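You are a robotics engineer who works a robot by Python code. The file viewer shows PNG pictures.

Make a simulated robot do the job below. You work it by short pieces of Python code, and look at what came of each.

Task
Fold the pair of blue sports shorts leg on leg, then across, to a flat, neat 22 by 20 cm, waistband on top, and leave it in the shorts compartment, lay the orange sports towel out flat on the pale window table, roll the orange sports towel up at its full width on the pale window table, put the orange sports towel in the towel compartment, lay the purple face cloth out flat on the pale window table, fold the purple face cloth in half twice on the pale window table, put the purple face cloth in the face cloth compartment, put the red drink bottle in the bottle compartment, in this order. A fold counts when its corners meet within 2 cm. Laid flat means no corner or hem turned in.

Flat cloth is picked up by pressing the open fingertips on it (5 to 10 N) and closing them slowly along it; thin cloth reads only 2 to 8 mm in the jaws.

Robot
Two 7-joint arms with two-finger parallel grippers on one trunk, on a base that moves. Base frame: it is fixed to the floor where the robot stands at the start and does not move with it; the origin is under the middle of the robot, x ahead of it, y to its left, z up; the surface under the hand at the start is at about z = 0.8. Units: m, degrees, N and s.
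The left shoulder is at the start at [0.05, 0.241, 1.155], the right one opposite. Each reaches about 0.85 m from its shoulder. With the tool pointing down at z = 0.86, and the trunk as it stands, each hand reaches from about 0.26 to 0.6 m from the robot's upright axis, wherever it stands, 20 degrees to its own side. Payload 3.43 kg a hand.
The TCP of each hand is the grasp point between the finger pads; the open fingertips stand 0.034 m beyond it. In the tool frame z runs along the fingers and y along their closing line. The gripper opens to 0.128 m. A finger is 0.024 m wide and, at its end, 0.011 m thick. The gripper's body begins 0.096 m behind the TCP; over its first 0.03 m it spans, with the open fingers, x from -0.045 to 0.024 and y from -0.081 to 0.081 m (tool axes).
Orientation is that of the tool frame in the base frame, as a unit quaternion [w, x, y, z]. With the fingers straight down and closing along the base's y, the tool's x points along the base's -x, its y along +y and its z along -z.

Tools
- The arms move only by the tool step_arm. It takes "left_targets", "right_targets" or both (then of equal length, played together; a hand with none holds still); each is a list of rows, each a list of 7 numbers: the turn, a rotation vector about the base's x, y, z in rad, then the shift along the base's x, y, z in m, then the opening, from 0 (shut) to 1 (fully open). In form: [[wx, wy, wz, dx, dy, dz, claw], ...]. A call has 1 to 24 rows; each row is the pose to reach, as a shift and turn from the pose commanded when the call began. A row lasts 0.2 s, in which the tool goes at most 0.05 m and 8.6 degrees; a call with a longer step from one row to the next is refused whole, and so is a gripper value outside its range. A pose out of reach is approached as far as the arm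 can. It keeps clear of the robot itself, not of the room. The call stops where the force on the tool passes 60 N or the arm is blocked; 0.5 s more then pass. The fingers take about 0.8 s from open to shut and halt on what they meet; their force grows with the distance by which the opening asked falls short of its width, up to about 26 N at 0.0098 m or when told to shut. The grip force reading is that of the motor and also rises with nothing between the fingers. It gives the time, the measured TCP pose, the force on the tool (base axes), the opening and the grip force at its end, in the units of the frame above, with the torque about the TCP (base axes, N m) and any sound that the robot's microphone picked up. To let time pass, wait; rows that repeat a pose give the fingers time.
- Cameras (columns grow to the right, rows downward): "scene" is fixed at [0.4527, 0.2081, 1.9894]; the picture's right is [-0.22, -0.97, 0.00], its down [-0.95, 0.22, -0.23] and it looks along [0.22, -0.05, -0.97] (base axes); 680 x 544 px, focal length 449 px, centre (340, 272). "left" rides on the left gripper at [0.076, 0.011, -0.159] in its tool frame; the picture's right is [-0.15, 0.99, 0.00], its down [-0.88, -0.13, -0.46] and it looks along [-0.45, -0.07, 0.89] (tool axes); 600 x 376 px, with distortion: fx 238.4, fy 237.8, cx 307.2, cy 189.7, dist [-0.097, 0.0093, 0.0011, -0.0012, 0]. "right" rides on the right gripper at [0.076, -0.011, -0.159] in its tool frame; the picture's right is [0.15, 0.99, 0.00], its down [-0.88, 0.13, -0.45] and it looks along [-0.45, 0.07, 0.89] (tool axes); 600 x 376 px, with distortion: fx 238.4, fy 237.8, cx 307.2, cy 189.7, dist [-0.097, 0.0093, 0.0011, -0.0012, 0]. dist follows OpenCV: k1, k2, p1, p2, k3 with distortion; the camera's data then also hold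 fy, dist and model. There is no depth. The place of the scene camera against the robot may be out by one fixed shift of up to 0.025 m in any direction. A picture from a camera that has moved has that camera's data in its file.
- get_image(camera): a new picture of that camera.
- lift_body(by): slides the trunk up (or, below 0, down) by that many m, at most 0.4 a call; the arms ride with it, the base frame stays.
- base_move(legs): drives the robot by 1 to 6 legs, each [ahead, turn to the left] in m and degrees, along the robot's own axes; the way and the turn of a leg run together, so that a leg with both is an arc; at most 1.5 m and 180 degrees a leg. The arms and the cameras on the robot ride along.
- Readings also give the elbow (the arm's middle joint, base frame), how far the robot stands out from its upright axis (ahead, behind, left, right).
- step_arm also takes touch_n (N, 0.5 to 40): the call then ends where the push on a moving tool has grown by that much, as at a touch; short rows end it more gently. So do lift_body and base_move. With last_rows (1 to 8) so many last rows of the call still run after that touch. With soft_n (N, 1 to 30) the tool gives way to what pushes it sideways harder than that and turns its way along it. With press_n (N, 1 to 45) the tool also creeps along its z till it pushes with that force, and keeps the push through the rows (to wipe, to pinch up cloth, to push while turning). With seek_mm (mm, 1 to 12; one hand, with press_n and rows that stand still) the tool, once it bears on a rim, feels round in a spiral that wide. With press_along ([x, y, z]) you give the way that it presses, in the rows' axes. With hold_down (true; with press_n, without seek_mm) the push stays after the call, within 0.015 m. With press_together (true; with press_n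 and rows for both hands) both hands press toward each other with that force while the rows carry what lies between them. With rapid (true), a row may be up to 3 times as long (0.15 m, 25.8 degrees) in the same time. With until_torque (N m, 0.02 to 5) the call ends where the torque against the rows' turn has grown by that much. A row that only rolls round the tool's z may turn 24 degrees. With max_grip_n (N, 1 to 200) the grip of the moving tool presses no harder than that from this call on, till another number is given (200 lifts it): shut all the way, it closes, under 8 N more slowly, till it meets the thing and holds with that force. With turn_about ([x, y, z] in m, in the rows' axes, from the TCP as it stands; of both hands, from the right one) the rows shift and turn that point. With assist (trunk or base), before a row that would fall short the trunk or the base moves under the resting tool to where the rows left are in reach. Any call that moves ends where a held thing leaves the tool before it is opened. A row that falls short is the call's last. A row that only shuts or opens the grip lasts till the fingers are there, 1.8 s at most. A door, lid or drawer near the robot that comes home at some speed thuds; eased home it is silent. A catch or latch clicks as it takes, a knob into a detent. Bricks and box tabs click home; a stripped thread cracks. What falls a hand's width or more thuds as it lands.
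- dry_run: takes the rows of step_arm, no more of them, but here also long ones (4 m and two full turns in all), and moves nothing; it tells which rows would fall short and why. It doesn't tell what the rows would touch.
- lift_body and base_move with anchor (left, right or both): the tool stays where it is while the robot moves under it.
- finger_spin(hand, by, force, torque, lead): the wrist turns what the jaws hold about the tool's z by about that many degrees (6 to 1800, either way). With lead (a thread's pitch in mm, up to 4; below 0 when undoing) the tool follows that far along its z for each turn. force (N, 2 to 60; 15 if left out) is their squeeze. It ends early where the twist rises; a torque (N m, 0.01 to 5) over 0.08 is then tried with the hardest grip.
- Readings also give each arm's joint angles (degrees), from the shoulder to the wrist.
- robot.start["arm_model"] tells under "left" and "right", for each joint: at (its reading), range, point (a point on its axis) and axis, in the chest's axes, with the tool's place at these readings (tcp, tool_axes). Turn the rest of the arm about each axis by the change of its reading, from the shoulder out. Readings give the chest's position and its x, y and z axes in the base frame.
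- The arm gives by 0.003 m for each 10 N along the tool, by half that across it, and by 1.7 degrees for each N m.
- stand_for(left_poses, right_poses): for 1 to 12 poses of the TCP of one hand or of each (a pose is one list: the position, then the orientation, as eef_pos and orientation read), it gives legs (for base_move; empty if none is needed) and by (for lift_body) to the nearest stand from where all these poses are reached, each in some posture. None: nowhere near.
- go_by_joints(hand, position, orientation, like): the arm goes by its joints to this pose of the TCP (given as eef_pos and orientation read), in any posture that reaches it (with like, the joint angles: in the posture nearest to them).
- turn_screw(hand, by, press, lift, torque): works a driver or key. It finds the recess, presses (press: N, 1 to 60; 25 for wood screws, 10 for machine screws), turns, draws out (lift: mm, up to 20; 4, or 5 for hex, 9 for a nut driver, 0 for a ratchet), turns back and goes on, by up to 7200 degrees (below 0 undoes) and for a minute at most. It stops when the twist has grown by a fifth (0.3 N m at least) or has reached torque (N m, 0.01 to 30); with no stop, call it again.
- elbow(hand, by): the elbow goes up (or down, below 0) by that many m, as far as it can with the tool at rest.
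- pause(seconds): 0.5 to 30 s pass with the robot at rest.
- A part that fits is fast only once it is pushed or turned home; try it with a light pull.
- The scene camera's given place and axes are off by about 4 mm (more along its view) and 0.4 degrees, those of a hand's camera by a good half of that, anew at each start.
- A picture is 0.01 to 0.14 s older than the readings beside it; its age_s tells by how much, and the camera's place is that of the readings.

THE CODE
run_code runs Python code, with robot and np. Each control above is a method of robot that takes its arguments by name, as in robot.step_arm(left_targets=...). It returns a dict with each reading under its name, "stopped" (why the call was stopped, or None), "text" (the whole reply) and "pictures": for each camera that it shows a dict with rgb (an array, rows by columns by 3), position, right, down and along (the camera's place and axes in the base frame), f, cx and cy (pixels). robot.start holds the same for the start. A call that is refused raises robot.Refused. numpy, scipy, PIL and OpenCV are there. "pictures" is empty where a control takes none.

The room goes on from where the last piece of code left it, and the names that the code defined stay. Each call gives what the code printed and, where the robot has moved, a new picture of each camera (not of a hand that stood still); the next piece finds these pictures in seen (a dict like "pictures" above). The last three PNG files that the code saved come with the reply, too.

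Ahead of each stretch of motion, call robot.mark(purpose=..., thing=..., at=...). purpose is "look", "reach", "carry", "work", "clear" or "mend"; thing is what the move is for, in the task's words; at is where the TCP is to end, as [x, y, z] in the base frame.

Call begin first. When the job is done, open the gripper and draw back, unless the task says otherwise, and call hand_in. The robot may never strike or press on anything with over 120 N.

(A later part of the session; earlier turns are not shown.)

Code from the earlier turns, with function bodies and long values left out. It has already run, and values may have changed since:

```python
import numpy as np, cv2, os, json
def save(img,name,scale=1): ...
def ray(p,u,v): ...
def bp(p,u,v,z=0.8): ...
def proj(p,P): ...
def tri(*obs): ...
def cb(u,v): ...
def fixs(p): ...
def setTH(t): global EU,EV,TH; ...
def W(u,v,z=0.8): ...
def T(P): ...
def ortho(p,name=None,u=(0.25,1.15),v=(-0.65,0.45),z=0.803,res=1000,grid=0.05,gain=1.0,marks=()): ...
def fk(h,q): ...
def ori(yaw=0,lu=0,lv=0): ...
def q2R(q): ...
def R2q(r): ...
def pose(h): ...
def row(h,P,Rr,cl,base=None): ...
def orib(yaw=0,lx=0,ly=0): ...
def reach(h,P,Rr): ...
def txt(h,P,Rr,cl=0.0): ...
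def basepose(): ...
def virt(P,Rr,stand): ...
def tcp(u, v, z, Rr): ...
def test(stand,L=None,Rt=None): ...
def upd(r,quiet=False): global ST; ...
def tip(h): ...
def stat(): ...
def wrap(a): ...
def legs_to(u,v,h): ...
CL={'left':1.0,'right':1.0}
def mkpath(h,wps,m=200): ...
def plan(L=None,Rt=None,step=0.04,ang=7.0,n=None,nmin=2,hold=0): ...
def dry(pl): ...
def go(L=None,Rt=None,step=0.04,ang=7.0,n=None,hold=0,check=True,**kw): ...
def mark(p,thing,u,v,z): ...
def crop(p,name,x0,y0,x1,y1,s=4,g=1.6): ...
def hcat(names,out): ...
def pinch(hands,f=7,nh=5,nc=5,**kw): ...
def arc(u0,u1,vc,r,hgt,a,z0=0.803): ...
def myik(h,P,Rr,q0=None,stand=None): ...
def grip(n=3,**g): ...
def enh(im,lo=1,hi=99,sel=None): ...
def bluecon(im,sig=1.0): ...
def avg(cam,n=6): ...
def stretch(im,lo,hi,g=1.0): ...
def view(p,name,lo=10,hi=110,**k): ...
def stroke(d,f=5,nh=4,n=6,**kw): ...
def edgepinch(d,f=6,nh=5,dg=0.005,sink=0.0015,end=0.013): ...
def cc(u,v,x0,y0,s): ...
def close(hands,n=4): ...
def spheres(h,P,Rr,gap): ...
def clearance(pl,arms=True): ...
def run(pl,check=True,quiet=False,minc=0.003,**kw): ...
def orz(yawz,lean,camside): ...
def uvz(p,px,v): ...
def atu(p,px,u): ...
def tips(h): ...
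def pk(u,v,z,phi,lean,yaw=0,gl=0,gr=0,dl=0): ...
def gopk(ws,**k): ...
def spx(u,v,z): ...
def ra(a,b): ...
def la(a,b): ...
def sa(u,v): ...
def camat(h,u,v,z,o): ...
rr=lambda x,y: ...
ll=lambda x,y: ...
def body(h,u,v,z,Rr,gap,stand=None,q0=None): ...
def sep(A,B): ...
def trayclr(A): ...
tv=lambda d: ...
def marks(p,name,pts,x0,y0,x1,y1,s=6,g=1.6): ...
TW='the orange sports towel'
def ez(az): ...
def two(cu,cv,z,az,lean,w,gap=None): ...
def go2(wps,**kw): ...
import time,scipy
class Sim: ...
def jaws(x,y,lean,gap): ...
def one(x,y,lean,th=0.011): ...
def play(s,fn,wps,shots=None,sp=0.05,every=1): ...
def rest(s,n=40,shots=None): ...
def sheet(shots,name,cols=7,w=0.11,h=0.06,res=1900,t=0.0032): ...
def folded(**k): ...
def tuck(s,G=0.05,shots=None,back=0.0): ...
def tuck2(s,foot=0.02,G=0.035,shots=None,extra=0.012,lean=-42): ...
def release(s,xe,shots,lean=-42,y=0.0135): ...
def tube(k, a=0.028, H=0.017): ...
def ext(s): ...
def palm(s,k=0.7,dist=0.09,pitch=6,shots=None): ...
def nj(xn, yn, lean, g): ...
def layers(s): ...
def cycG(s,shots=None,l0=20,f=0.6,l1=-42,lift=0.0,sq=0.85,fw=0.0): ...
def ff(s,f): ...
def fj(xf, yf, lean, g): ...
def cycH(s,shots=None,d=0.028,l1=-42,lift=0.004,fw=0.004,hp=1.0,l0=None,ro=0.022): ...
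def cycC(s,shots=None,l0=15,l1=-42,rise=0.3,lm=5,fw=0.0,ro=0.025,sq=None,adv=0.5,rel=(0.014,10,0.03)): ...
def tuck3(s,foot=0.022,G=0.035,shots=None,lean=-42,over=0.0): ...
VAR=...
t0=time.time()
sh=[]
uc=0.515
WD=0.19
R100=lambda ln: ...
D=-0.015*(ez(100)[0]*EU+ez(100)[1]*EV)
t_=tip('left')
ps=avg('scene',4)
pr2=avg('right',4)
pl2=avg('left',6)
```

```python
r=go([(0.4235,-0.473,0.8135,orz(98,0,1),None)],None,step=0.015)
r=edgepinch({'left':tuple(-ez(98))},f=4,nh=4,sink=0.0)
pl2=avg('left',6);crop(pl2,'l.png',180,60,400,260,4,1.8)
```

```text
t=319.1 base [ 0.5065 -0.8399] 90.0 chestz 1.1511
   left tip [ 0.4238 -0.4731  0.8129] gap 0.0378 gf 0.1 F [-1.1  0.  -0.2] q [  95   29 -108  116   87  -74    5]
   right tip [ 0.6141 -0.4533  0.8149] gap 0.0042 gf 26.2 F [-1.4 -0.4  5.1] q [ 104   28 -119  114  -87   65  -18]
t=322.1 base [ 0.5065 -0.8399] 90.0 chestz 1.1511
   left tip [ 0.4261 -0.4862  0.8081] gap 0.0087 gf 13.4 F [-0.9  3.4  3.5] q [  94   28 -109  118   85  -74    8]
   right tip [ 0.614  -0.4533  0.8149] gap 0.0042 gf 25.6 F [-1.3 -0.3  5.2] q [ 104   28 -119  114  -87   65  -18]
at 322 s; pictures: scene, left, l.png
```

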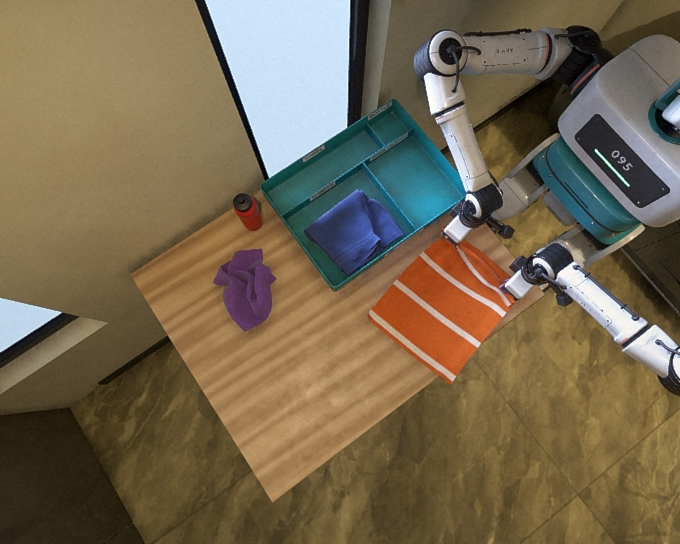

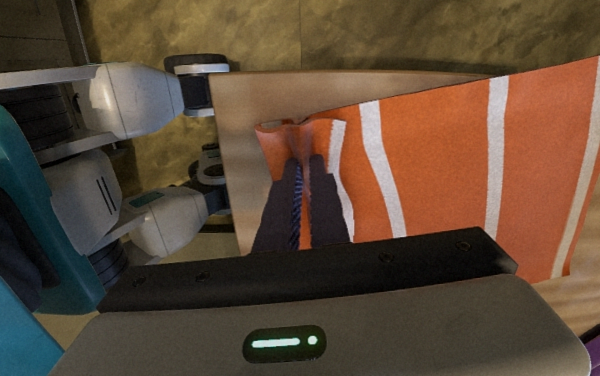

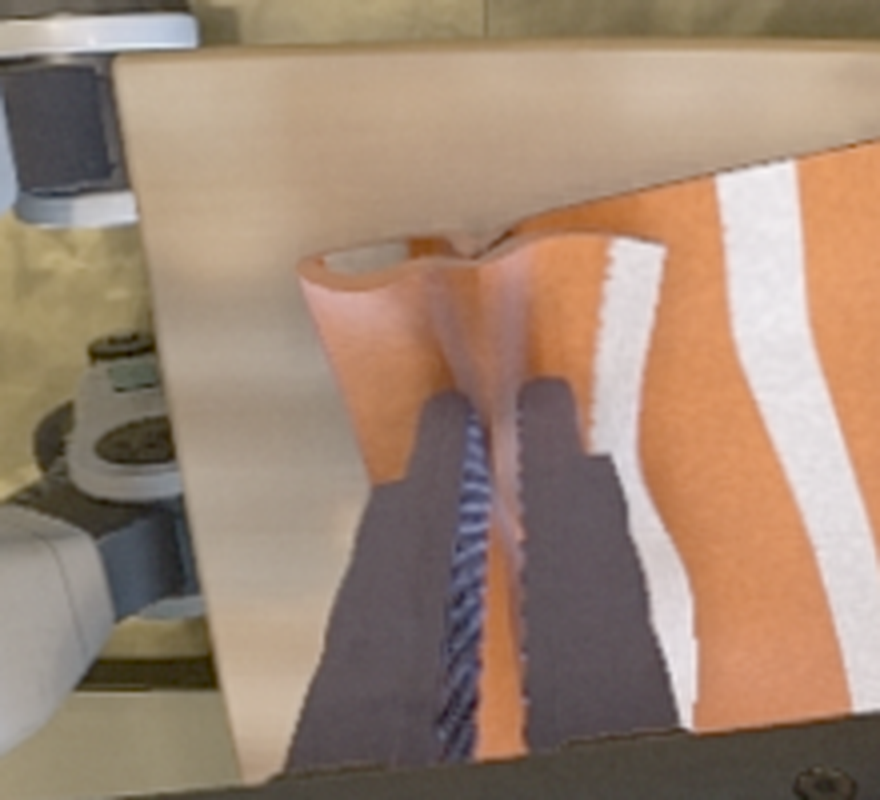

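```python
VAR=[dict(N=38,c=0.013,cp=0.012,ky=25,mc=0.65,mt=0.4),dict(N=46,c=0.012,cp=0.015,ky=25,mc=0.65,mt=0.4),dict(N=61,c=0.014,cp=0.012,ky=25,mc=0.65,mt=0.4)]
def spread(s,tr=0.085,shots=None):
    xh=s.x[0,0];xf=xh+0.012;g0=0.013
    f=lambda xn,y,_l,_g:one(xn-0.0055,y+0.003,0)+one(xf+0.0055,y,0)
    play(s,f,[(xf-g0,0.02,0,0),(xf-g0,0.0026,0,0),(xf-g0-tr/2,0.0026,0,0),(xf-g0-tr,0.0026,0,0),(xf-g0-tr,0.03,0,0)],shots);rest(s,50,shots)
def cycP(s,shots=None,d=None,l1=-42,lift=0.004,fw=0.0,ro=0.024,mg=0.008,wt=None):
    xr,xf,H=ext(s);a=xf-xr;n=layers(s);t=s.t;yf=n*t*0.93;d=d or a-mg;xq=xr+d
    g0=np.hypot(d+0.004,yf);lf=lambda g:np.degrees(np.arcsin(min(0.45,(yf-0.0008)/(g+0.011))))
    play(s,fj,[(xq,H+0.012,lf(g0),g0),(xq,yf,lf(g0),g0)],shots)
    g=g0;cnt=0
    while g>0.005:
        g-=0.0004;s.step(fj(xq,yf,lf(g),g))
        if ff(s,s.F[0])[0]>2.5 and g<2.2*n*t: break
    l0=lf(g)
    if shots is not None: shots.append((s.x.copy(),s.F,s.turns()))
    piv=xq+mg-0.004;b=mg;ye=0.0045+0.011*np.sin(-np.radians(l1))
    w=[(xq,yf,l0,g),(piv-0.002,yf+b*0.6+lift,l0*0.3,g),(piv+g*0.5,b+t+0.008+lift,l1*0.5,g),(piv+b*0.6+g*0.7+fw*0.5,ye+b*0.5+lift*0.5+0.003,l1,g),(piv+b+g*0.8+fw,ye,l1,g)]
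    play(s,fj,w,shots,every=4)
    x,y,_,_=w[-1];g2=g+ro
    play(s,fj,[w[-1],(x+0.016,ye-0.001,l1+8,g2),(x+0.04,ye+0.004,l1+12,g2),(x+0.06,y+0.04,l1+15,g2)],shots,every=1)
    if shots is not None: shots.pop()
    rest(s,60,shots);return g
t0=time.time();sh=[];SP=[]
for k in VAR:
    s=folded(**k);sh.append((s.x.copy(),[],0));spread(s,0.09,sh);SP.append(s.copy())
    for j in range(3): print(round(cycP(s,sh),4),end=' ')
print(time.time()-t0);sheet(sh,'sim.png',cols=6,w=0.125,res=1650,h=0.055)
```

```text
0.014 0.0046 0.0057 0.0113 0.0049 0.0068 0.0076 0.0067 0.0067 14.879756212234497
at 322 s; pictures: sim.png
```

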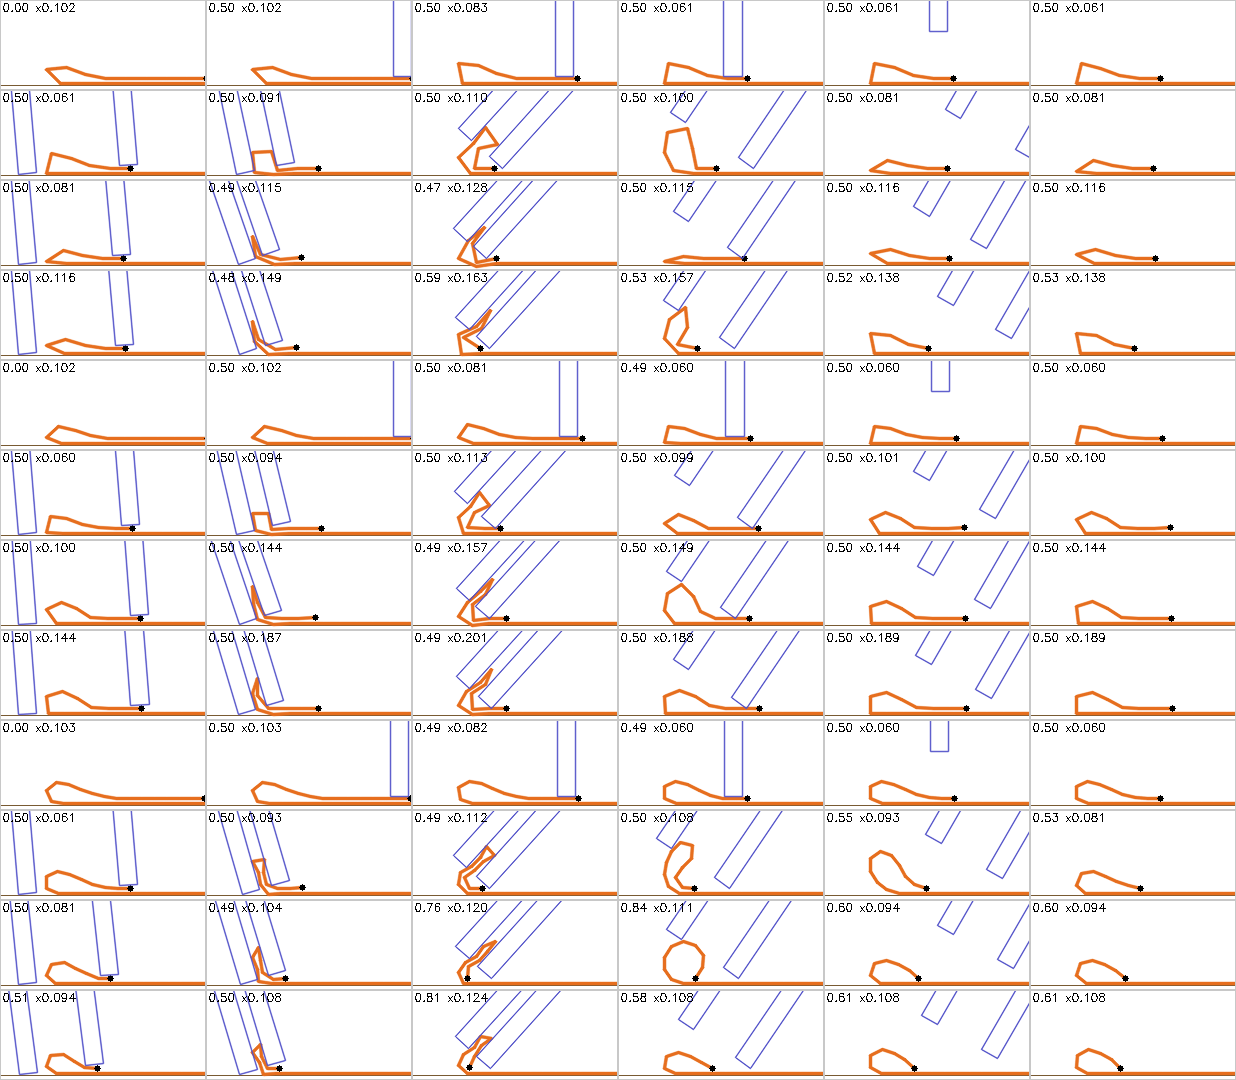

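```python
ps=avg('scene',6)
view(ps,'sc_t.png',0,255,u=(0.27,0.72),v=(-0.6,-0.05),z=0.805,res=2000,grid=0.05)
```

```text
at 322 s; pictures: sc_t.png
```

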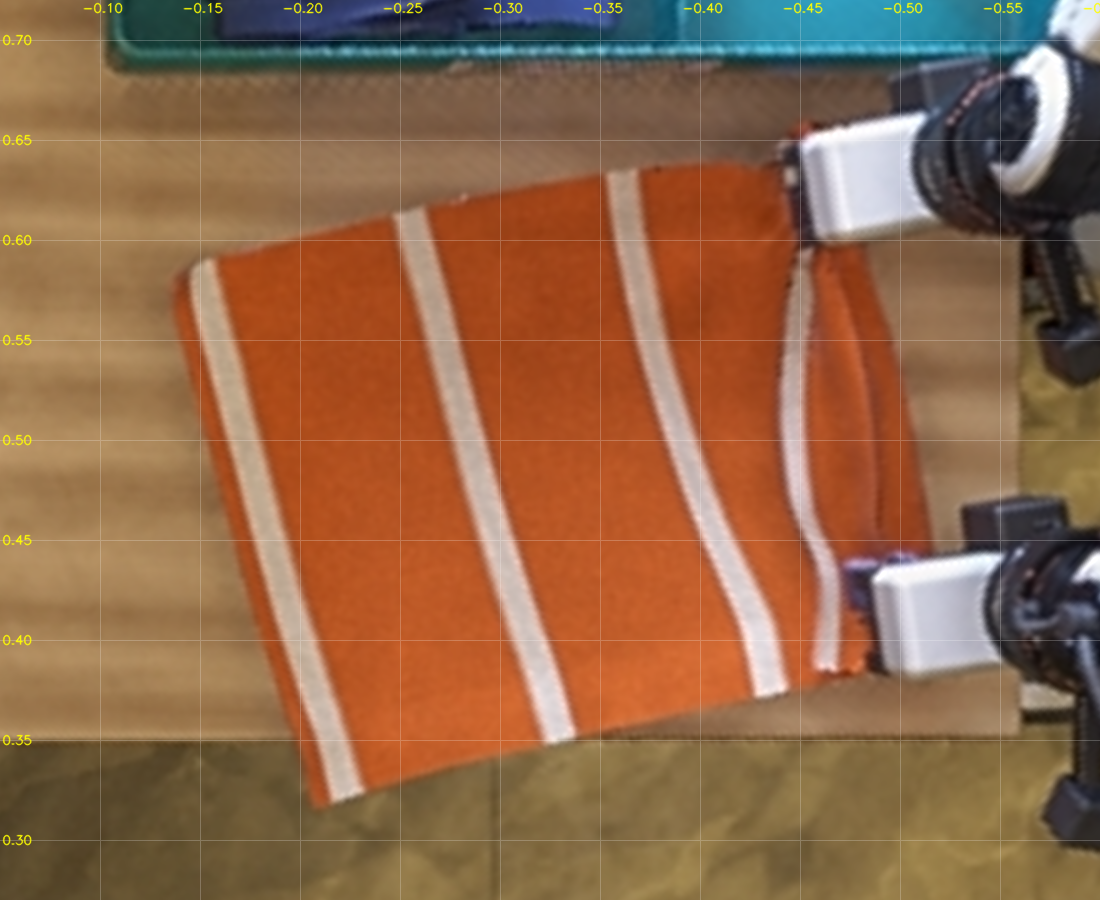

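```python
mark('mend',TW,0.457,-0.17,0.845)
D=-0.012*(ez(100)[0]*EU+ez(100)[1]*EV)+np.array([0,0,0.003])
r=upd(robot.step_arm(left_targets=[[0,0,0,*map(float,D*k),float(g/0.128)] for k,g in((0.45,0.02),(1,0.034),(1,0.034))]),quiet=True);CL['left']=0.034/0.128
Rm=orz(105,20,1);off=0.028*np.cos(np.radians(20))
M0=np.array([0.405,-0.228]);pv=np.array([0.614,-0.454])
rot=lambda P,a,k=1:pv+k*np.array([[np.cos(np.radians(a)),-np.sin(np.radians(a))],[np.sin(np.radians(a)),np.cos(np.radians(a))]])@(P-pv)
t_=tip('left');q0=M0+off*ez(105)
r=go([(t_[0],t_[1]+0.002,0.84,None,None),(0.41,-0.35,0.86,orz(102,10,1),None),(q0[0]+0.002,q0[1]-0.01,0.83,Rm,None),(*q0,0.8125,Rm,None)],None,step=0.035)
wp=[(*(rot(M0,-a,1+0.0004*a)+off*ez(105-a)),0.8105,orz(105-a,20,1),None) for a in(0.01,6.5,13)]
r=go(wp,None,step=0.015)
t_=tip('left')
r=go([(t_[0],t_[1]-0.004,0.84,None,None),(0.435,-0.33,0.86,orz(91,8,1),0.02)],None,step=0.035)
ps=avg('scene',4);pr2=avg('right',4);pl2=avg('left',6)
view(ps,'sc_t.png',0,255,u=(0.30,0.72),v=(-0.6,0.0),z=0.805,res=1800,grid=0.05)
```

```text
t=325.4 base [ 0.5065 -0.8399] 90.0 chestz 1.1545
   left tip [ 0.3982 -0.2033  0.8132] gap 0.0336 gf 0.0 F [-1.7  0.2  1.5] q [  90   15 -108   68   78  -67  -16]
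   right tip [ 0.6141 -0.4533  0.8149] gap 0.0042 gf 26.2 F [-0.9  0.   5.2] q [ 104   28 -120  114  -88   64  -18]
t=327.0 base [ 0.5065 -0.8399] 90.0 chestz 1.1544
   left tip [ 0.4582 -0.1595  0.8127] gap 0.0336 gf 0.2 F [-5.  -1.5  6. ] q [  86    2 -104   45   82  -64  -40]
   right tip [ 0.6141 -0.4536  0.815 ] gap 0.0042 gf 25.0 F [-0.7  0.3  5.1] q [ 104   28 -120  114  -88   64  -18]
t=329.0 base [ 0.5065 -0.8399] 90.0 chestz 1.1531
   left tip [ 0.4357 -0.3295  0.8571] gap 0.0198 gf 0.0 F [-0.9  0.7 -0.2] q [  97   22 -104   92   88  -76  -18]
   right tip [ 0.6141 -0.4534  0.8149] gap 0.0042 gf 26.1 F [0.5 0.2 4.8] q [ 104   28 -119  114  -87   64  -18]
at 329 s; pictures: scene, left, sc_t.png
```

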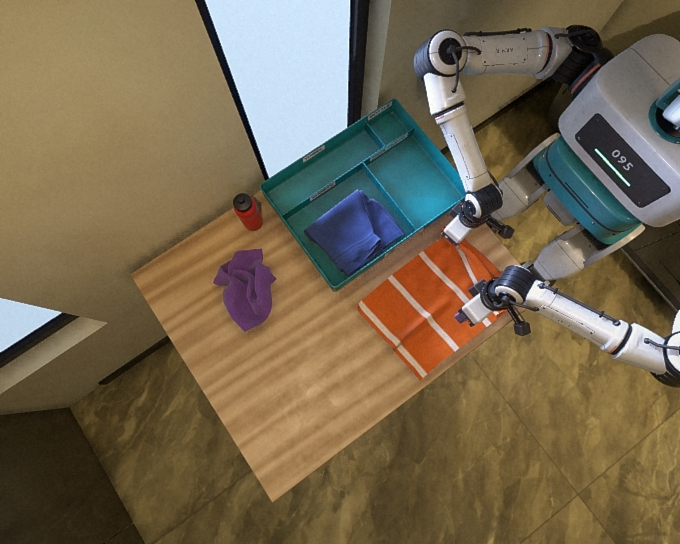

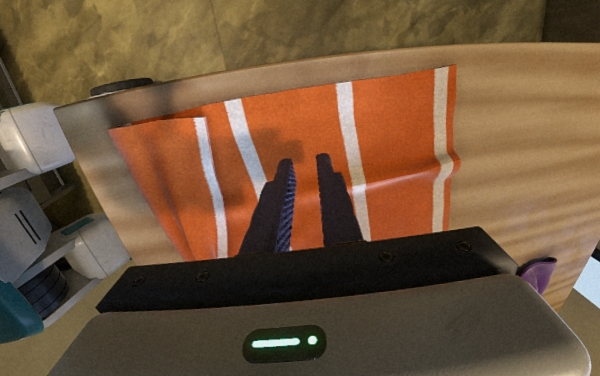

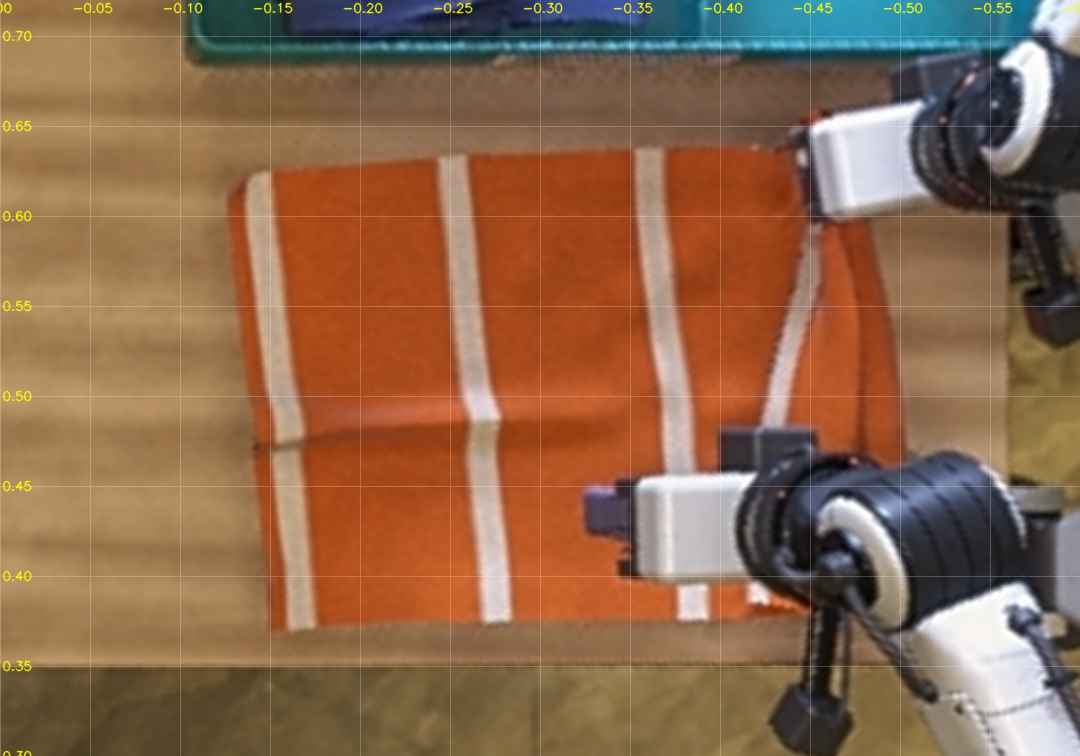

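```python
mark('mend',TW,0.614,-0.45,0.85)
r=go(None,[(0.611,-0.448,0.835,orz(96,8,1),None),(0.608,-0.425,0.85,orz(94,22,1),None),(0.608,-0.432,0.828,orz(94,22,1),None),(0.609,-0.452,0.8155,orz(94,15,1),None)],step=0.018)
D=0.013*(EV*np.cos(np.radians(15))+np.array([0,0,np.sin(np.radians(15))]))
r=upd(robot.step_arm(right_targets=[[0,0,0,*map(float,D*k),float(g/0.128)] for k,g in((0.45,0.017),(1,0.032),(1,0.032))]),quiet=True);CL['right']=0.032/0.128
r=go(None,[(0.609,-0.425,0.83,orz(93,14,1),None),(0.607,-0.39,0.855,orz(92,14,1),None)],step=0.025)
ps=avg('scene',4);pr2=avg('right',4)
view(ps,'sc_t.png',0,255,u=(0.30,0.72),v=(-0.6,0.0),z=0.805,res=1800,grid=0.05)
```

```text
t=330.7 base [ 0.5065 -0.8399] 90.0 chestz 1.1546
   left tip [ 0.436  -0.3293  0.8569] gap 0.0198 gf 0.0 F [-0.1  1.1  0.1] q [  97   22 -104   92   88  -76  -18]
   right tip [ 0.6088 -0.4526  0.8135] gap 0.0042 gf 26.5 F [-0.5 -0.4  0.7] q [ 106   26 -123  127 -111   63   11]
t=332.6 base [ 0.5065 -0.8399] 90.0 chestz 1.1538
   left tip [ 0.436  -0.3293  0.8569] gap 0.0198 gf 0.0 F [-1.1  1.1  0. ] q [  97   22 -104   92   88  -76  -18]
   right tip [ 0.6072 -0.3908  0.8556] gap 0.0321 gf 0.0 F [-1.3 -1.5  0.6] q [ 110   27 -119  115  -96   63   -4]
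at 333 s; pictures: scene, right, sc_t.png
```

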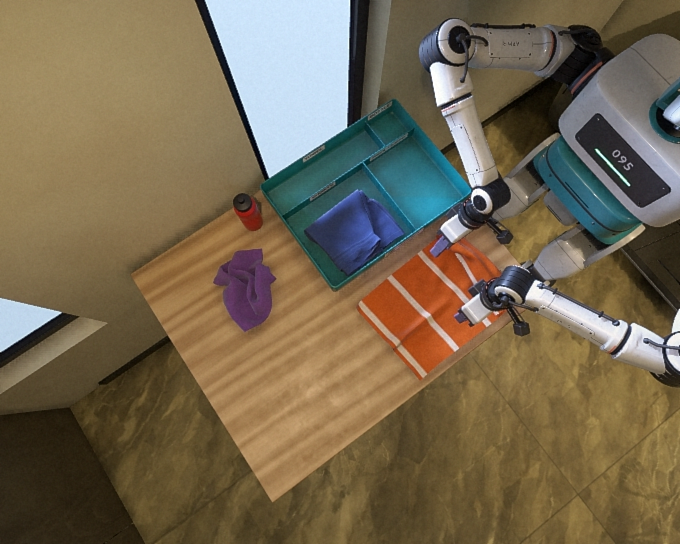

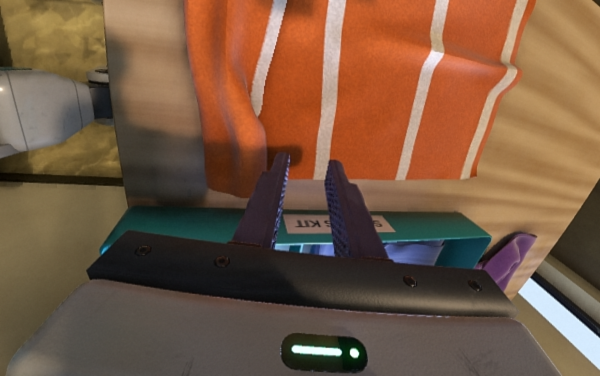

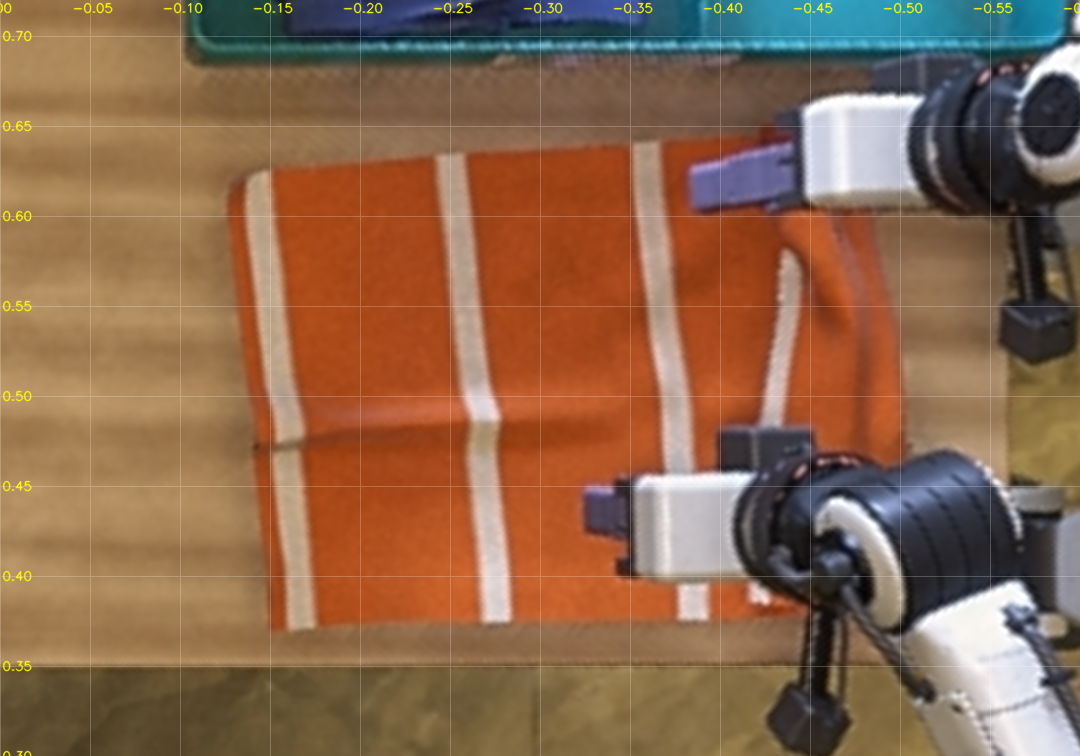

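```python
mark('mend',TW,0.512,-0.222,0.84)
Rq=orz(95,9,1)
r=go([(0.418,-0.24,0.845,orz(94,10,1),0.036),(0.411,-0.194,0.822,Rq,0.036),(0.411,-0.193,0.8075,Rq,None)],[(0.598,-0.24,0.85,orz(94,12,1),0.036),(0.589,-0.177,0.822,Rq,0.036),(0.588,-0.176,0.8075,Rq,None)],step=0.03)
r=go([(0.412,-0.222,0.8035,orz(90,0,1),None)],[(0.611,-0.222,0.8035,orz(90,0,1),None)],step=0.012)
if r is not None:
    r=pinch(['left','right'],f=7,nh=3,nc=4)
ps=avg('scene',4)
view(ps,'sc_t.png',0,255,u=(0.30,0.72),v=(-0.6,0.0),z=0.805,res=1800,grid=0.05)
```

```text
t=334.6 base [ 0.5065 -0.8399] 90.0 chestz 1.1539
   left tip [ 0.4111 -0.1936  0.8084] gap 0.0357 gf 0.1 F [-1.   0.3  1.2] q [  87    7 -102   46   91  -72  -46]
   right tip [ 0.5878 -0.1762  0.8081] gap 0.0351 gf 0.1 F [ 0.1 -1.1  4. ] q [  88    0 -111   33  -78   69  -62]
t=335.9 base [ 0.5065 -0.8399] 90.0 chestz 1.1538
   left tip [ 0.4127 -0.221   0.8047] gap 0.0354 gf 0.0 F [-0.9  2.7  2.6] q [  85    4 -100   38   95  -80  -56]
   right tip [ 0.6096 -0.2209  0.8043] gap 0.0351 gf 0.0 F [-3.2  1.7  5.5] q [  89    4 -111   40  -75   76  -56]
t=339.0 base [ 0.5065 -0.8399] 90.0 chestz 1.1538
   left tip [ 0.4133 -0.2215  0.8044] gap 0.0051 gf 16.1 F [ 0.  -0.7  6.7] q [ 85   4 -99  37  95 -80 -57]
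   right tip [ 0.6098 -0.222   0.804 ] gap 0.0042 gf 26.1 F [-1.6  0.8  8.2] q [  89    4 -111   39  -75   76  -56]
at 339 s; pictures: scene, right, left, sc_t.png
```

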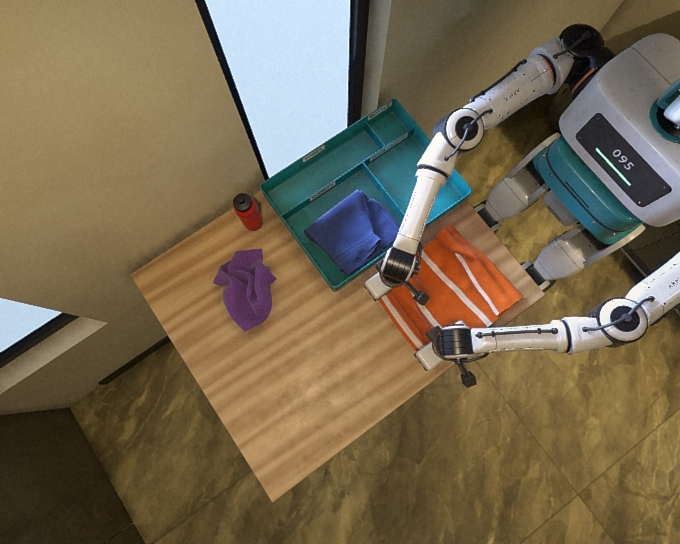

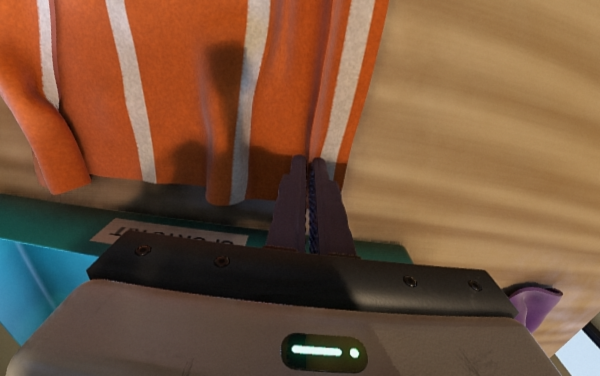

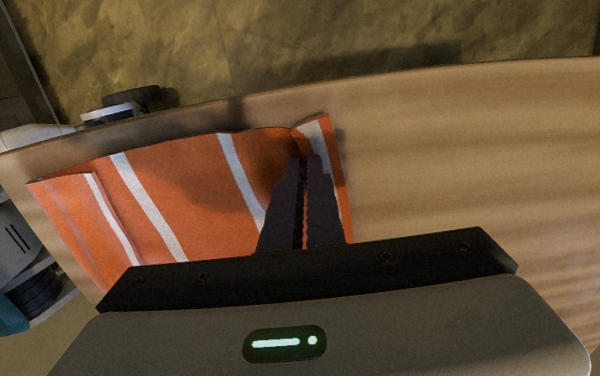

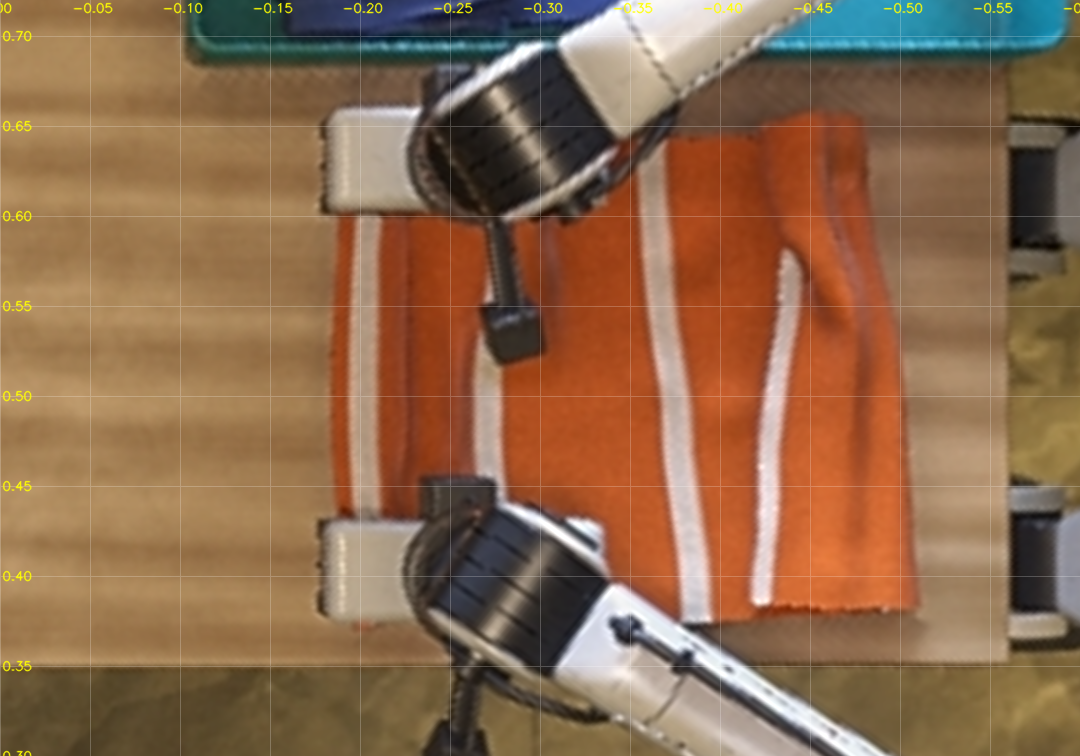

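```python
uc=0.513;WD=0.198
mark('mend',TW,uc,-0.1,1.27)
r=go2([(uc,-0.235,0.86,90,10,WD),(uc,-0.28,1.02,90,35,WD),(uc,-0.27,1.18,90,55,WD),(uc,-0.17,1.25,90,68,WD),(uc,-0.03,1.245,90,78,WD)],step=0.035)
ps=avg('scene',3);pr2=avg('right',3);pl2=avg('left',4)
crop(pl2,'l.png',60,90,400,300,3,1.5)
crop(pr2,'r.png',60,0,400,260,3,1.5)
```

```text
t=343.3 base [ 0.5065 -0.8399] 90.0 chestz 1.1539
   left tip [ 0.4135 -0.0301  1.2412] gap 0.0039 gf 26.2 F [ 0.1  0.2 -2. ] q [ 112   16 -100   65   41  -52  -16]
   right tip [ 0.6129 -0.0297  1.2419] gap 0.0042 gf 25.8 F [-2.  -1.  -1.5] q [ 119   15 -113   66 -134   46  -10]
at 349 s; pictures: scene, right, left, l.png, r.png
```

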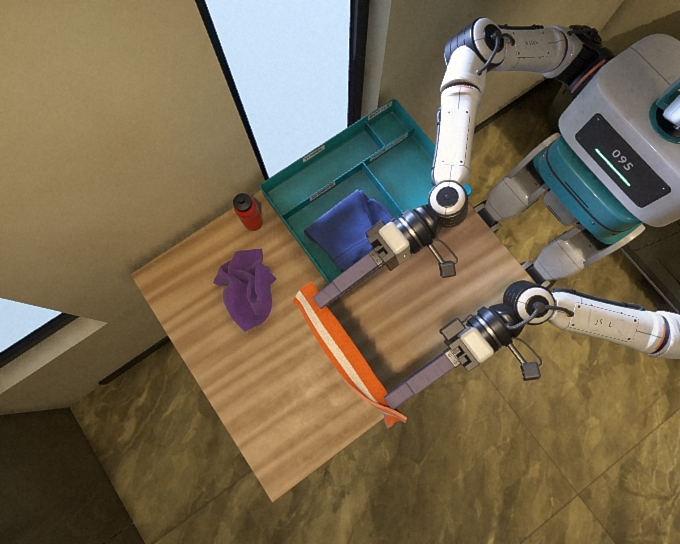

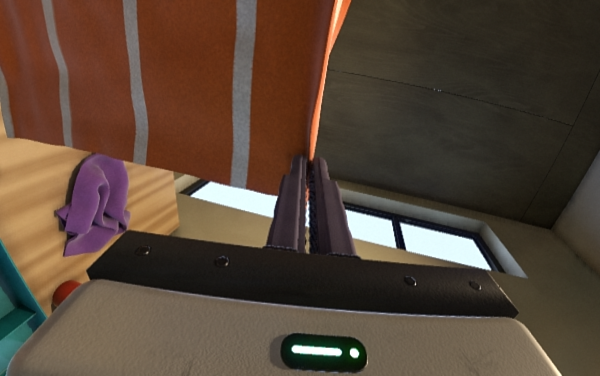

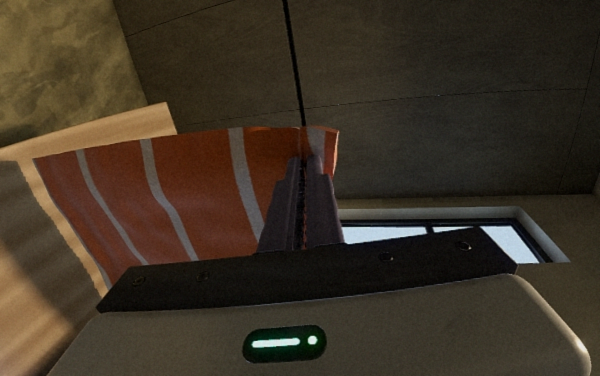

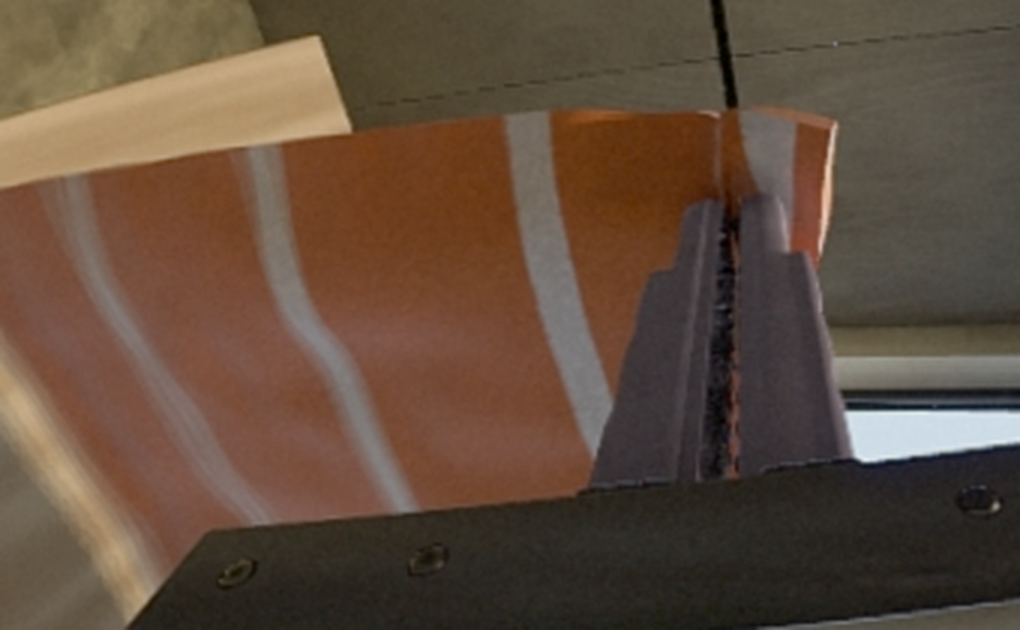

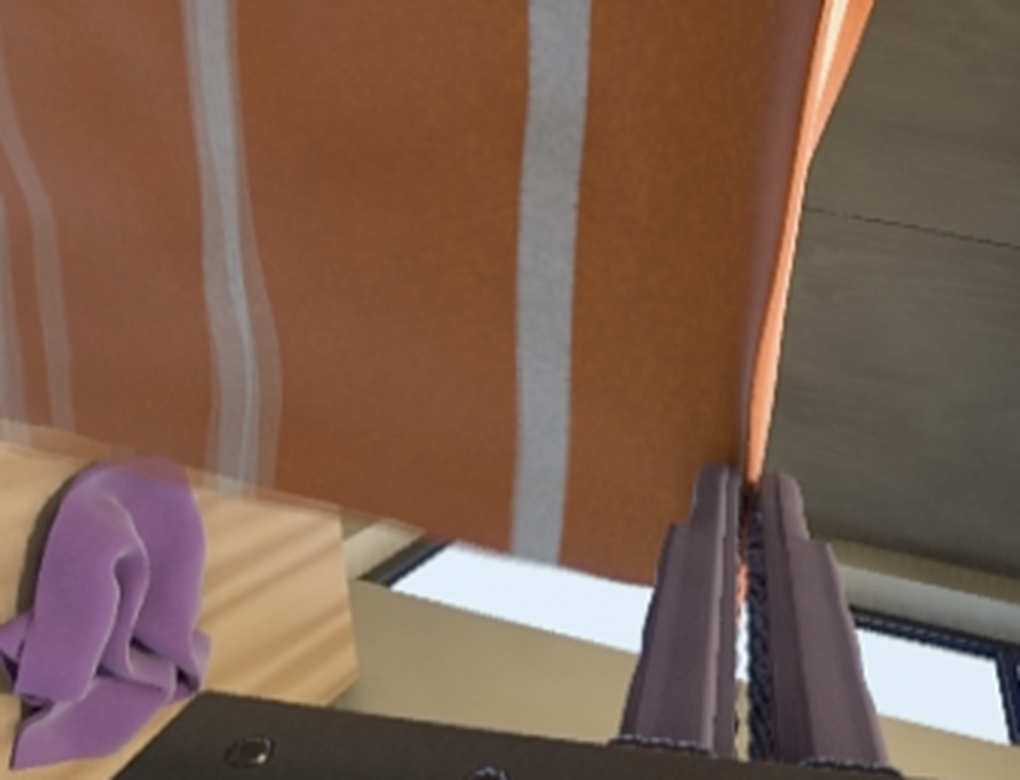

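```python
mark('work',TW,uc,-0.45,0.875)
r=go2([(uc,-0.045,1.195,90,76,WD),(uc,-0.115,1.15,90,66,WD),(uc,-0.23,1.05,90,45,WD),(uc,-0.34,0.945,90,15,WD),(uc,-0.425,0.872,90,-18,WD+0.001),(uc,-0.474,0.848,90,-42,WD+0.002)],step=0.03)
ps=avg('scene',4);pr2=avg('right',4);pl2=avg('left',6)
view(ps,'sc_t.png',0,255,u=(0.30,0.72),v=(-0.6,0.0),z=0.805,res=1600,grid=0.05)
crop(pl2,'l.png',200,80,400,240,5,1.8)
crop(pr2,'r.png',200,0,400,220,4,1.5)
```

```text
t=355.1 base [ 0.5065 -0.8399] 90.0 chestz 1.1534
   left tip [ 0.4134 -0.4743  0.8478] gap 0.0036 gf 26.2 F [-0.2 -0.1  0.3] q [  84   17 -100   69  122 -103  -38]
   right tip [ 0.6128 -0.4742  0.8477] gap 0.0039 gf 26.5 F [-1.1  1.5  2.7] q [  90   17 -111   69  -50   98  -42]
at 355 s; pictures: scene, right, left, sc_t.png, l.png, r.png
```

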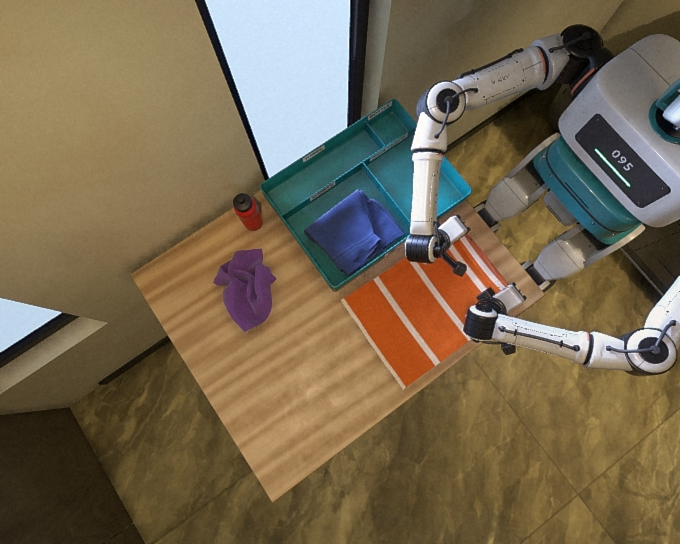

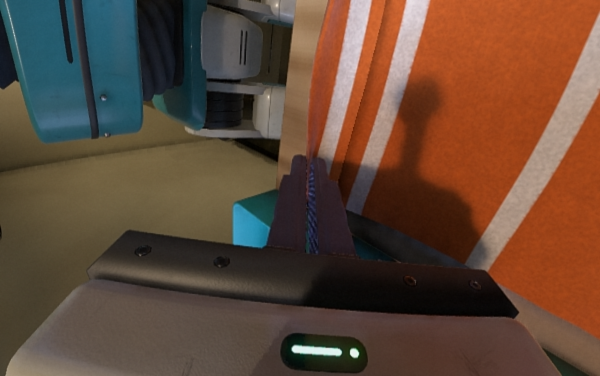

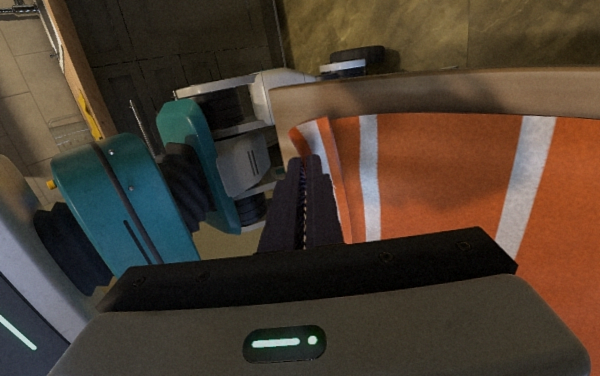

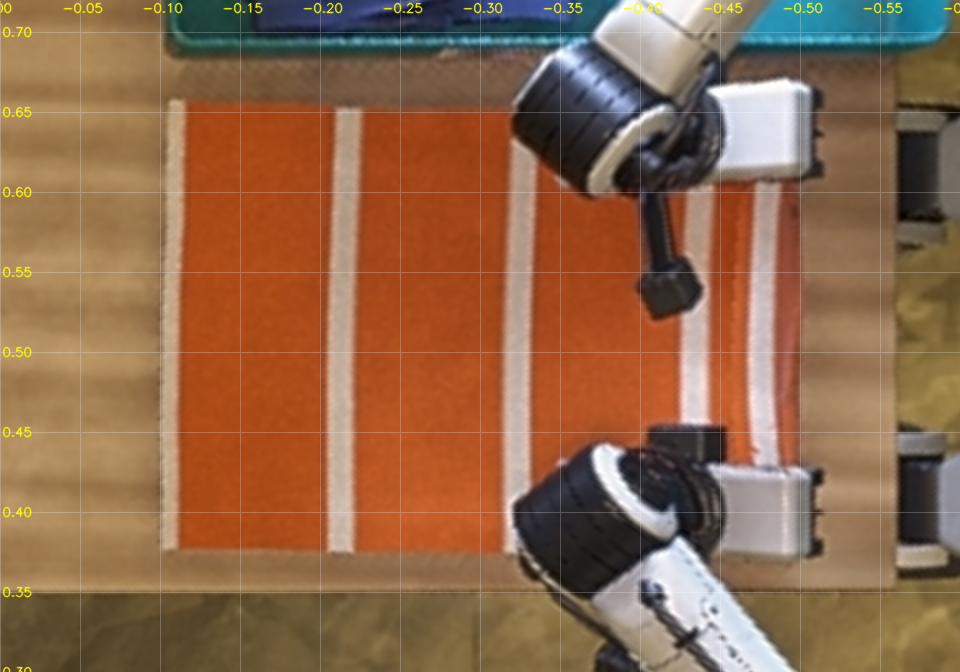

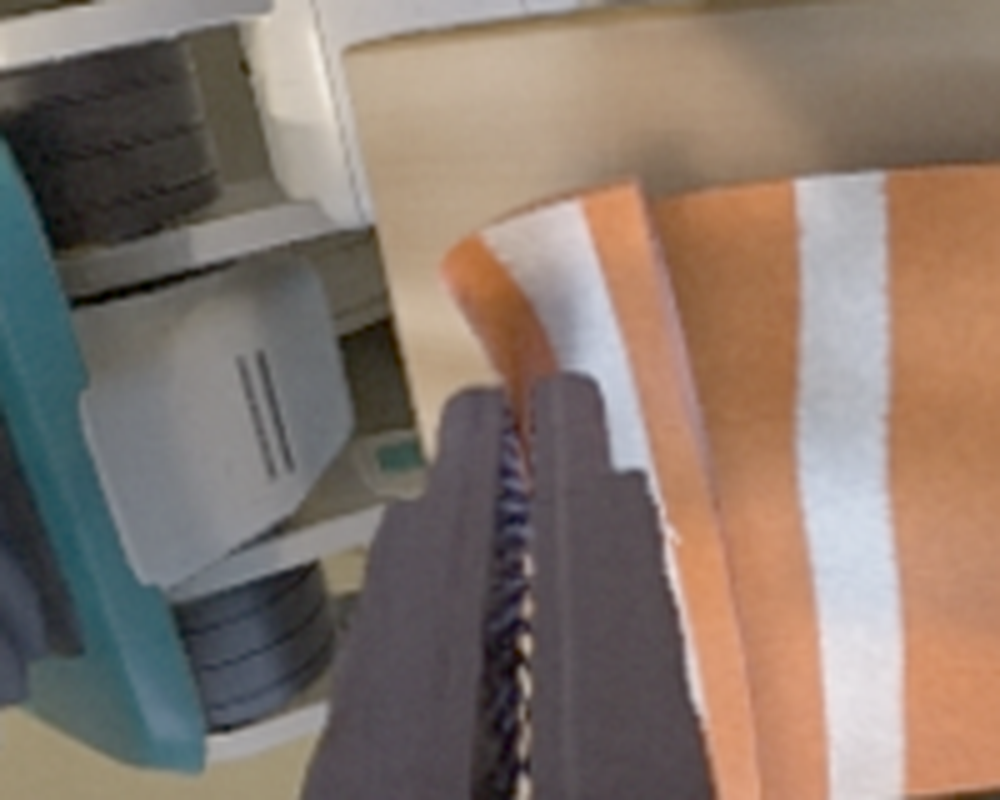

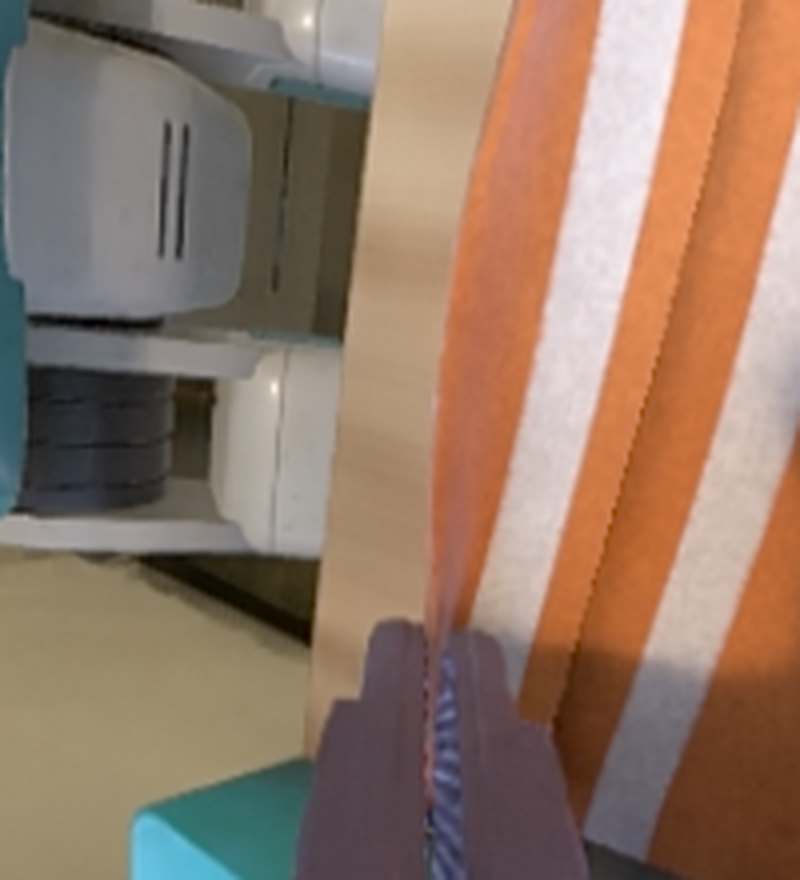

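```python
ps=avg('scene',12);pr2=avg('right',8);pl2=avg('left',10)
view(ps,'sc_t.png',0,255,u=(0.42,0.62),v=(-0.53,-0.40),z=0.82,res=5000,grid=0.01)
for nm,p,q in(('R hem a',pr2,cc(680,290,200,0,4)),('R hem b',pr2,cc(725,70,200,0,4)),('R hem c',pr2,cc(560,715,200,0,4)),('R stripe lo',pr2,cc(620,330,200,0,4)),('R stripe hi',pr2,cc(540,330,200,0,4)),('R back',pr2,cc(448,300,200,0,4)),('L corner',pl2,cc(637,180,200,80,5)),('L hem',pl2,cc(712,480,200,80,5)),('L hem2',pl2,cc(758,780,200,80,5)),('L back',pl2,cc(443,265,200,80,5))):
    print(nm,[tuple(float(x) for x in T(bp(p,*q,z))[:2].round(3)) for z in(0.81,0.82,0.83,0.84,0.85)])
```

```text
R hem a [(0.529, -0.455), (0.529, -0.45), (0.53, -0.444), (0.53, -0.439), (0.53, -0.433)]
R hem b [(0.489, -0.456), (0.491, -0.45), (0.494, -0.445), (0.496, -0.439), (0.499, -0.434)]
R hem c [(0.627, -0.461), (0.622, -0.456), (0.617, -0.45), (0.612, -0.444), (0.608, -0.438)]
R stripe lo [(0.538, -0.467), (0.538, -0.461), (0.538, -0.455), (0.538, -0.449), (0.538, -0.443)]
R stripe hi [(0.541, -0.488), (0.541, -0.481), (0.541, -0.473), (0.541, -0.466), (0.54, -0.459)]
R back [(0.539, -0.516), (0.538, -0.508), (0.538, -0.499), (0.538, -0.49), (0.538, -0.481)]
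L corner [(0.377, -0.477), (0.375, -0.469), (0.373, -0.461), (0.371, -0.453), (0.368, -0.445)]
L hem [(0.436, -0.467), (0.431, -0.459), (0.425, -0.452), (0.419, -0.444), (0.414, -0.437)]
L hem2 [(0.51, -0.462), (0.5, -0.455), (0.49, -0.447), (0.48, -0.44), (0.47, -0.433)]
L back [(0.396, -0.534), (0.393, -0.522), (0.389, -0.511), (0.386, -0.5), (0.383, -0.488)]
at 355 s; pictures: sc_t.png
```

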